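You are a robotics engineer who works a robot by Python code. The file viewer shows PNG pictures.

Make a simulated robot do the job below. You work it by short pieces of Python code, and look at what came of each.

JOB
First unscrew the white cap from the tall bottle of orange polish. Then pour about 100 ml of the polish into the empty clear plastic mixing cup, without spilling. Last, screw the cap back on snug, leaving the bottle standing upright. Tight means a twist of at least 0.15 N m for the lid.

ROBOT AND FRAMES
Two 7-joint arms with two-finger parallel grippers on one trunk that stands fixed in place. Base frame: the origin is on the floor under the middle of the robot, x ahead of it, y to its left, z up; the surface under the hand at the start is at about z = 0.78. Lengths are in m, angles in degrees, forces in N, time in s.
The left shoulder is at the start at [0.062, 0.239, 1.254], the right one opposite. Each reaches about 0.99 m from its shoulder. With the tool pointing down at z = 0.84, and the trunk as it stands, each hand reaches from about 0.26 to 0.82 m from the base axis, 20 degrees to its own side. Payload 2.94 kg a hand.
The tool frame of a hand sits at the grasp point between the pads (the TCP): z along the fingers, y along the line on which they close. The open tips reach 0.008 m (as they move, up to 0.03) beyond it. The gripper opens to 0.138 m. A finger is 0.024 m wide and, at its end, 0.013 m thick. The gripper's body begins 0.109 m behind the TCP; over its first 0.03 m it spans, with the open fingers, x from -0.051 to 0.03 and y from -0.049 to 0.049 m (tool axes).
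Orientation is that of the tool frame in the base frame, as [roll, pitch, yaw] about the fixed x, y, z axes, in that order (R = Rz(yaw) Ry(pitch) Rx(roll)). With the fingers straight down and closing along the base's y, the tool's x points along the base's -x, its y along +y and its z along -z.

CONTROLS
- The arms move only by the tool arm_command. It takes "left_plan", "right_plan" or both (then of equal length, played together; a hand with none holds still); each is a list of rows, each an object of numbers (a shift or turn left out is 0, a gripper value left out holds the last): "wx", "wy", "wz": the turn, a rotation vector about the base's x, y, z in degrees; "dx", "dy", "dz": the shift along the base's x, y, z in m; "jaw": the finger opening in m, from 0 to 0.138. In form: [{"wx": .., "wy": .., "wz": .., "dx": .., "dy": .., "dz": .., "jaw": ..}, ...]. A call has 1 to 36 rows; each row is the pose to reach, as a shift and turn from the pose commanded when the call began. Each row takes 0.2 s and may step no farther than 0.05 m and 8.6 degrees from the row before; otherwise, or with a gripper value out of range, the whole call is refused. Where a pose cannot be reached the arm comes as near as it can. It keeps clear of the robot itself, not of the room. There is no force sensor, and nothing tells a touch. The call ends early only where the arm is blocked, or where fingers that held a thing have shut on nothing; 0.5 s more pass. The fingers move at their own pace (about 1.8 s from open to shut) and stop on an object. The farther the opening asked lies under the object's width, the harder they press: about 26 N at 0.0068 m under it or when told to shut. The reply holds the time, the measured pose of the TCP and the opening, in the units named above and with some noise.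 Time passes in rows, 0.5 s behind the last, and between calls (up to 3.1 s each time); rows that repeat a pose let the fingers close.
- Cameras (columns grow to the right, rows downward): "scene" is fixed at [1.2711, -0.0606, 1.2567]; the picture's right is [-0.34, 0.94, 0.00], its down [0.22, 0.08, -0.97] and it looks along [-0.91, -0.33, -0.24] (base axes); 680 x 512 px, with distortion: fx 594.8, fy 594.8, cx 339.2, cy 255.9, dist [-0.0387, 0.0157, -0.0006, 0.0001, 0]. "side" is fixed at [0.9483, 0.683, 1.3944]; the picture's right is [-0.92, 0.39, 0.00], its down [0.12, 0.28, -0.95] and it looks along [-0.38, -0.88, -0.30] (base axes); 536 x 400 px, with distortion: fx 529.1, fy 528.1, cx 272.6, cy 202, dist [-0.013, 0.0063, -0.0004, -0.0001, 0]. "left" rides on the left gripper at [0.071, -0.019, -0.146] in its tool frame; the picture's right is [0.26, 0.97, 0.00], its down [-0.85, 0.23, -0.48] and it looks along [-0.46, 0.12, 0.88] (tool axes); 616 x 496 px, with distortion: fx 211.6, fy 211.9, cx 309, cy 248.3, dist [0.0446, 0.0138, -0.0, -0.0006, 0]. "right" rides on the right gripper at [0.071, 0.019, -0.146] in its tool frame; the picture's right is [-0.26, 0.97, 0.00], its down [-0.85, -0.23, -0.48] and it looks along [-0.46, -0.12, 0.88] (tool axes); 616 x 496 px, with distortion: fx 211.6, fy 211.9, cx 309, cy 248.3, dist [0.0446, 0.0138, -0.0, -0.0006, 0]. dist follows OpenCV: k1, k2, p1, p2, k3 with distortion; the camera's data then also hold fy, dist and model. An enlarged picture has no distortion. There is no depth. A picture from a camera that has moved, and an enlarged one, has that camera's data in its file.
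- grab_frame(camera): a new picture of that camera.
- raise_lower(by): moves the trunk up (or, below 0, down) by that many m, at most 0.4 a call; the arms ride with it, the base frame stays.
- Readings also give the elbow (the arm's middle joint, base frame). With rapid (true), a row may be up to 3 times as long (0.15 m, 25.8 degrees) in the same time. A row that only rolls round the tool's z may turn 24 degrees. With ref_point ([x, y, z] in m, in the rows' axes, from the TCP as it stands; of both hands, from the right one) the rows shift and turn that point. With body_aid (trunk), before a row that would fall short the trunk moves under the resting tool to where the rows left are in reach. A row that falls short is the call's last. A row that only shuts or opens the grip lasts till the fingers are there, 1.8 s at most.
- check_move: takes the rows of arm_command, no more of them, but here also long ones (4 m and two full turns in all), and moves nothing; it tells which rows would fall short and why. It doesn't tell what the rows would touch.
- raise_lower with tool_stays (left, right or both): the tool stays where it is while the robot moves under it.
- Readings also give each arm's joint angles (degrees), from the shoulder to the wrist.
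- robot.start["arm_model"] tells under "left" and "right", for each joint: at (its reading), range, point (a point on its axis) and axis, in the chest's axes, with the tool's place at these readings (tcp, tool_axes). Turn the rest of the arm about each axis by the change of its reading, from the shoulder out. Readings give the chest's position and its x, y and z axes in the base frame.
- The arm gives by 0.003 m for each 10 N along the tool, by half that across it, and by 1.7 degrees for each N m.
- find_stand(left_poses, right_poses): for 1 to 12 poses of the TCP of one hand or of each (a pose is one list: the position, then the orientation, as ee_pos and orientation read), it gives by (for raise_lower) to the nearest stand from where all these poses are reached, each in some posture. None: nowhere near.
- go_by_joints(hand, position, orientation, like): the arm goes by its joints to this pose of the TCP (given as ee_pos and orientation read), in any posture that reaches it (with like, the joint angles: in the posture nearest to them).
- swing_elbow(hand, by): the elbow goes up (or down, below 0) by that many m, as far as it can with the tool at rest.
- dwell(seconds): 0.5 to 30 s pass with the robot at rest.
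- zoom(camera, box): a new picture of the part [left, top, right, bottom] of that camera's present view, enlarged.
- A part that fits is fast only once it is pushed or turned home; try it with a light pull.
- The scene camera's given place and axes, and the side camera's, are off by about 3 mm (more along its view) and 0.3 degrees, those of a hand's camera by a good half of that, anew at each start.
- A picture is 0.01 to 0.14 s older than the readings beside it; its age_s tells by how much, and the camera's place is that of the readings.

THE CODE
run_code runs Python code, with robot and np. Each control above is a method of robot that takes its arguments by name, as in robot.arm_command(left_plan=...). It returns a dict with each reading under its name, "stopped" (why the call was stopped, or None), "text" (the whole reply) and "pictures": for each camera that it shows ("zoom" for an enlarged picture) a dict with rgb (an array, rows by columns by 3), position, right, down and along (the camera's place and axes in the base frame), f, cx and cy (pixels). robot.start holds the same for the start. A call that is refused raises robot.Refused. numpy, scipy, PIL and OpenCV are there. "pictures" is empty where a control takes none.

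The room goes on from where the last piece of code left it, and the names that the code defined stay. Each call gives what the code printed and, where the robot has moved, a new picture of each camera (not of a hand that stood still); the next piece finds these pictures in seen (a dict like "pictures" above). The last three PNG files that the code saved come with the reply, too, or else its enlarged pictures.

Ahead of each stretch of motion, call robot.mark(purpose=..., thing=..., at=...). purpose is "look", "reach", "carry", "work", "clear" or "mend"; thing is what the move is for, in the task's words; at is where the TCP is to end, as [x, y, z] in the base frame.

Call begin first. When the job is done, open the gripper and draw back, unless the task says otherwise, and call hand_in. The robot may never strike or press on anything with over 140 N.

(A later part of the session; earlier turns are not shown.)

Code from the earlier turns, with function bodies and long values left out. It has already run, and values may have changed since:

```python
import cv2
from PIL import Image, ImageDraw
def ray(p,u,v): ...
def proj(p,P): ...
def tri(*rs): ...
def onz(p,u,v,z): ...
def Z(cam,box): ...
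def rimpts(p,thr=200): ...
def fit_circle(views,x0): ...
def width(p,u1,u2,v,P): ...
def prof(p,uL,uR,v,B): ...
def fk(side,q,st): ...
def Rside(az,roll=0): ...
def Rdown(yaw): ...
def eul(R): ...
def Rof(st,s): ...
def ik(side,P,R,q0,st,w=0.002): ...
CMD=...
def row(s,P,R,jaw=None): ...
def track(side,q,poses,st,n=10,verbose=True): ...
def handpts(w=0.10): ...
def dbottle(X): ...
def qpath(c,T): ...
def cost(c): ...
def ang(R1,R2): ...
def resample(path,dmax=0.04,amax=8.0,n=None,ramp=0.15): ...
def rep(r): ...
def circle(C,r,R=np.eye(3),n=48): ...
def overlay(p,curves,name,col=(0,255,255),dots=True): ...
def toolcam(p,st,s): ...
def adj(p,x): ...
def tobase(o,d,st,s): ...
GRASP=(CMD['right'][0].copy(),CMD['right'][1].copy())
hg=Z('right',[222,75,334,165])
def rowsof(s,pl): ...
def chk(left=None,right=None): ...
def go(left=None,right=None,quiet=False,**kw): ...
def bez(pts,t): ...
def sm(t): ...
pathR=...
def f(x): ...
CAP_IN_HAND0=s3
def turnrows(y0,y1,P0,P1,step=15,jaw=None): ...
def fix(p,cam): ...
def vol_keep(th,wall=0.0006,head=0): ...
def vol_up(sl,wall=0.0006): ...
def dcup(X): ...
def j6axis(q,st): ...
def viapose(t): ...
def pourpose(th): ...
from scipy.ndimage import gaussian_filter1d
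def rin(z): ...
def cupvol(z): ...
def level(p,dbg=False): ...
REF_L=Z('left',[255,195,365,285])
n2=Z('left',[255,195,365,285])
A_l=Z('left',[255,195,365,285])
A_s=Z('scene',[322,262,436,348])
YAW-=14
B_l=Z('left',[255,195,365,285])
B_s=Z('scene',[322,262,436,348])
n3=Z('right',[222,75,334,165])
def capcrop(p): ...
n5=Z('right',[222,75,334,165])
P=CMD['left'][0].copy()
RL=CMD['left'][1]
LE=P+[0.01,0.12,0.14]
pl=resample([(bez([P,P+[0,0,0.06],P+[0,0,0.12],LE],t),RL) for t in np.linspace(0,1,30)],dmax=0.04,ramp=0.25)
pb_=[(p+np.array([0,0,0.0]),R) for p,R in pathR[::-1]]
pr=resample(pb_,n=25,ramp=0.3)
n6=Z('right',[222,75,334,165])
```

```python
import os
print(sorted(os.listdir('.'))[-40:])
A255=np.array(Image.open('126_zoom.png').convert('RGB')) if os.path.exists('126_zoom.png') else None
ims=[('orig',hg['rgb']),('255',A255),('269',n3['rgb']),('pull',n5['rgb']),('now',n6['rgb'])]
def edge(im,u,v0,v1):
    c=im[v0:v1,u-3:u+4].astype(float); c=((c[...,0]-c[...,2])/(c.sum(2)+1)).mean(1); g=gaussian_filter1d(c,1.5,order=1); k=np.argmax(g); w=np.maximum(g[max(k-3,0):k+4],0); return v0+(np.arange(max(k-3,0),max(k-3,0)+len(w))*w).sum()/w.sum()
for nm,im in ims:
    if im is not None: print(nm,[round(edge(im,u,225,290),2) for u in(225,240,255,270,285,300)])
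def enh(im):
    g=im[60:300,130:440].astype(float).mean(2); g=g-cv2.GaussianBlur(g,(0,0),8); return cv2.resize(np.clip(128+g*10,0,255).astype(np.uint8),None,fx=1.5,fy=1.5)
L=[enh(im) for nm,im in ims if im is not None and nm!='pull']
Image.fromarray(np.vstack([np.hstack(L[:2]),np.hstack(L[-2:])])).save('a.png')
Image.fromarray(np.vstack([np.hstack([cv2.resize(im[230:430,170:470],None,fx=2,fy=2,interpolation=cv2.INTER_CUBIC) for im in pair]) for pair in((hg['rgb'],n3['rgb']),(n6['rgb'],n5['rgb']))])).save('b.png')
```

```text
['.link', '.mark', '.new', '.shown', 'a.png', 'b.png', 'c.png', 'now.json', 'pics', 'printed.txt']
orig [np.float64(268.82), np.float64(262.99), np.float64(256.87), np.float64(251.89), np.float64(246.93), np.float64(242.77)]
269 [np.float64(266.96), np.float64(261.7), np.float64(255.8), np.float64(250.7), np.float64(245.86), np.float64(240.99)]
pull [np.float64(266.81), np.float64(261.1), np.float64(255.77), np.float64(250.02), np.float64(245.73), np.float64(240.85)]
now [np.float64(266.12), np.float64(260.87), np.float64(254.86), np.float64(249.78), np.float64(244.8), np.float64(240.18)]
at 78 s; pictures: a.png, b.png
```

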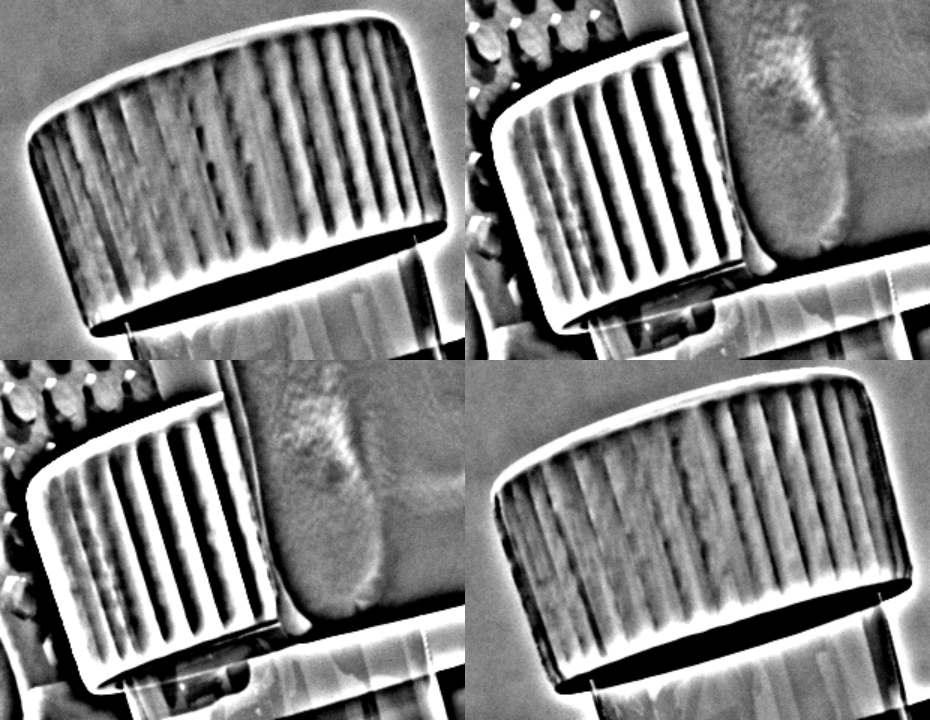

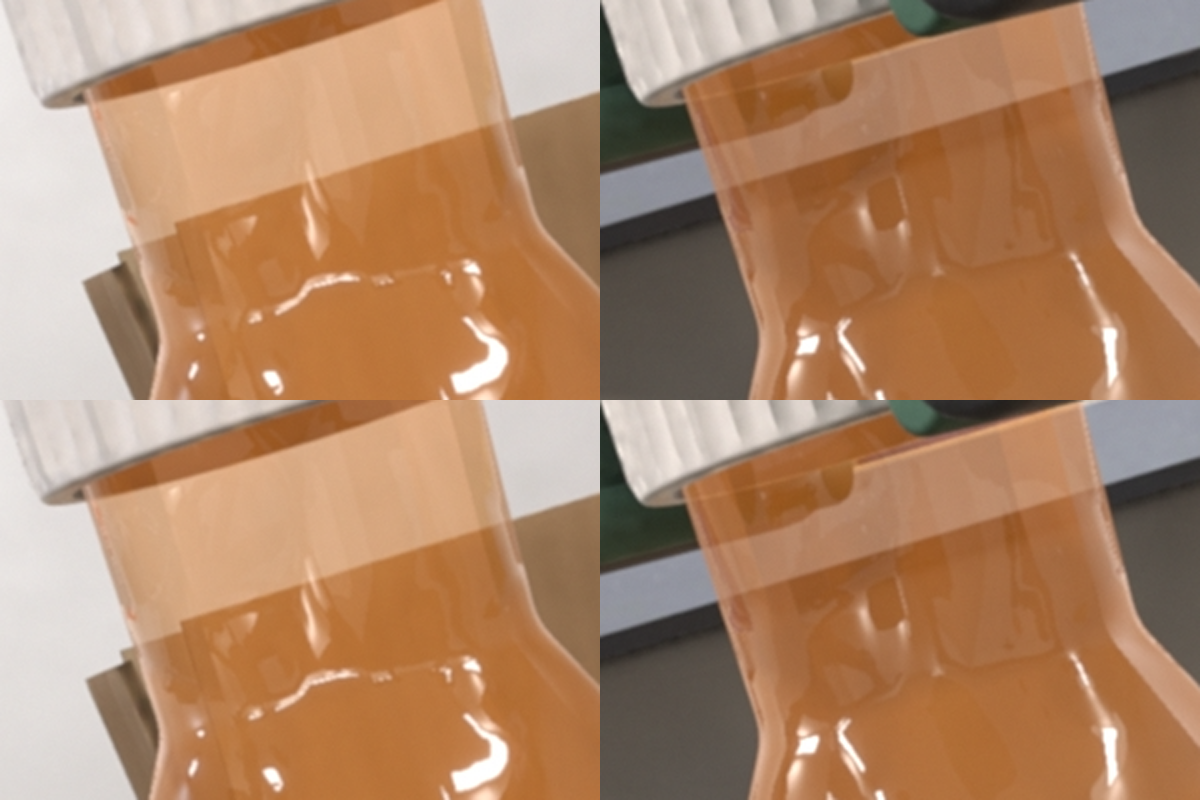

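```python
P=CMD['right'][0].copy()-[0,0,0.0007]; Rg=CMD['right'][1]; zt=Rg[:,2]
E=P-0.10*zt+[0,0,0.03]
pr=resample([(bez([P,P-0.06*zt,E],t),Rg) for t in np.linspace(0,1,20)],dmax=0.025,ramp=0.3)
plan=[(P,Rg,0.082)]+[(p[0],p[1],0.11) for p in pr]
c=chk(right=plan);print(c)
assert 'every row' in c
robot.mark(purpose='clear',thing='bottle of orange polish',at=E.tolist())
r=go(right=plan)
a=Z('scene',[120,262,240,402]); e1=Z('scene',[170,380,400,512]); e2=Z('left',[340,20,500,150])
Image.fromarray(a['rgb']).save('a.png');Image.fromarray(e1['rgb']).save('b.png');Image.fromarray(e2['rgb']).save('c.png')
print(level(Z('scene',[250,400,362,512])))
```

```text
every row is in reach
t 80.6 stopped None chest [0.0221, -0.0007, 1.2243]
  left [0.4863, -0.1742, 1.1921] [-179.8, 0.0, -16.8] w 0.0995 err mm [-0.5 -0.8  1.2] deg [ 0.19 -0.06  0.2 ] q [112.1, 17.2, -61.6, 83.8, 106.8, -102.0, -103.0]
  right [0.3649, -0.5835, 0.9177] [169.6, -89.6, -37.6] w 0.11 err mm [-1.2  1.3  3.4] deg [0.24 0.32 0.  ] q [6.2, 84.1, -74.7, 122.3, -41.5, -107.6, -38.6]
{"right joints allow a turn about the tool's z of": [260.0, -140.0]}
(327, 0.8162, 102.6)
at 81 s; pictures: scene, right, side, a.png, b.png, c.png
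```

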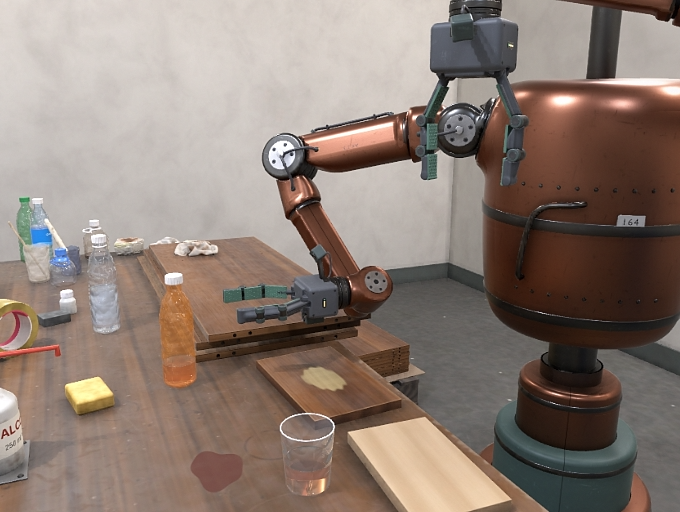

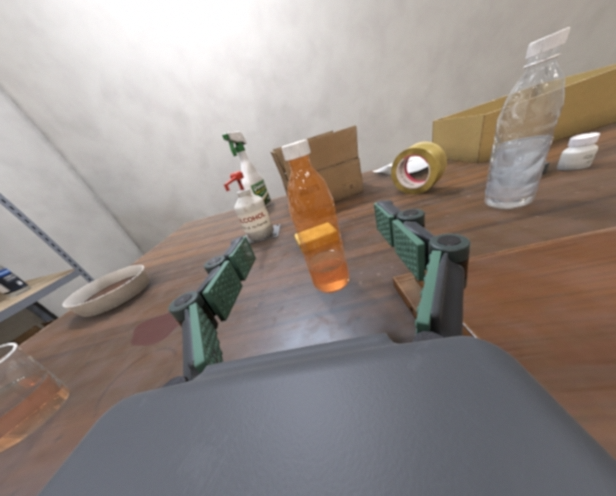

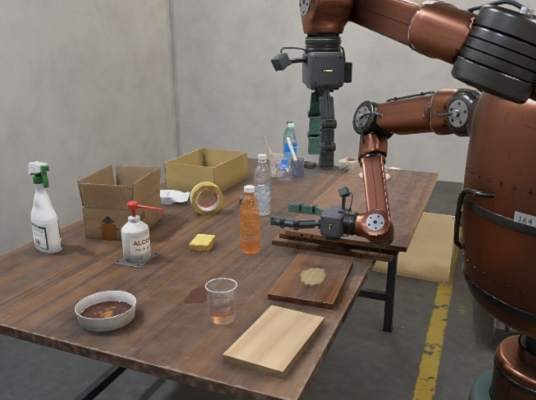

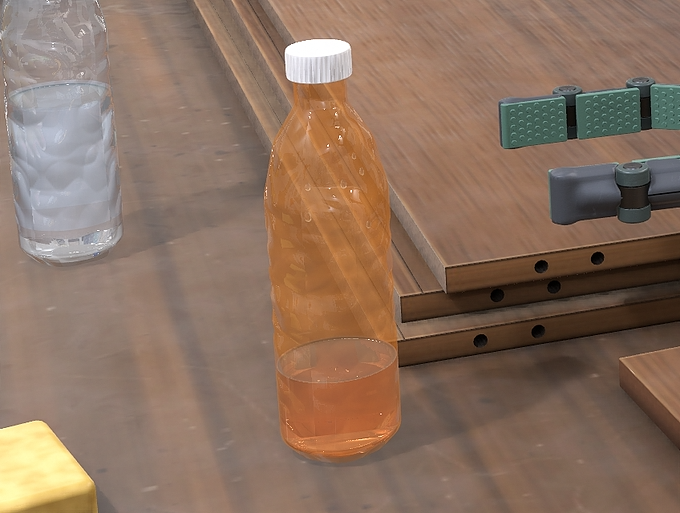

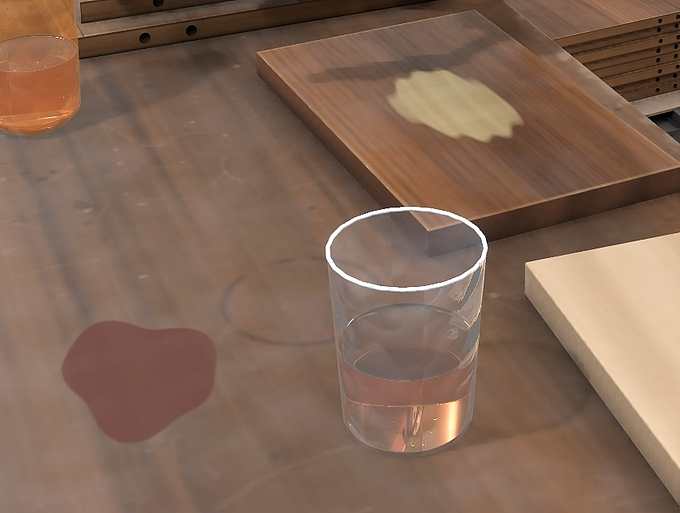

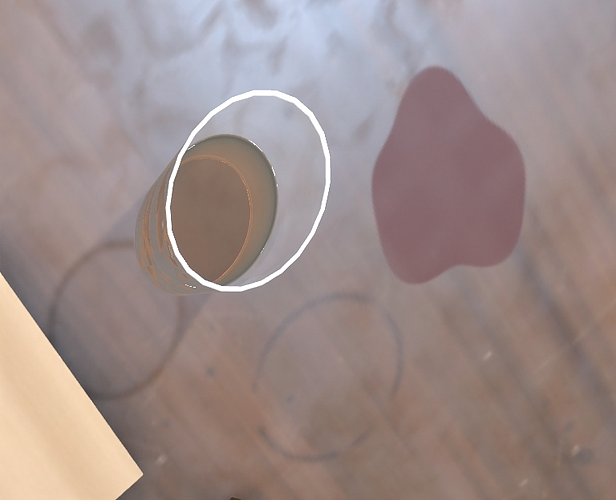

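Request:
hand_in()

```text
Handed in.
```

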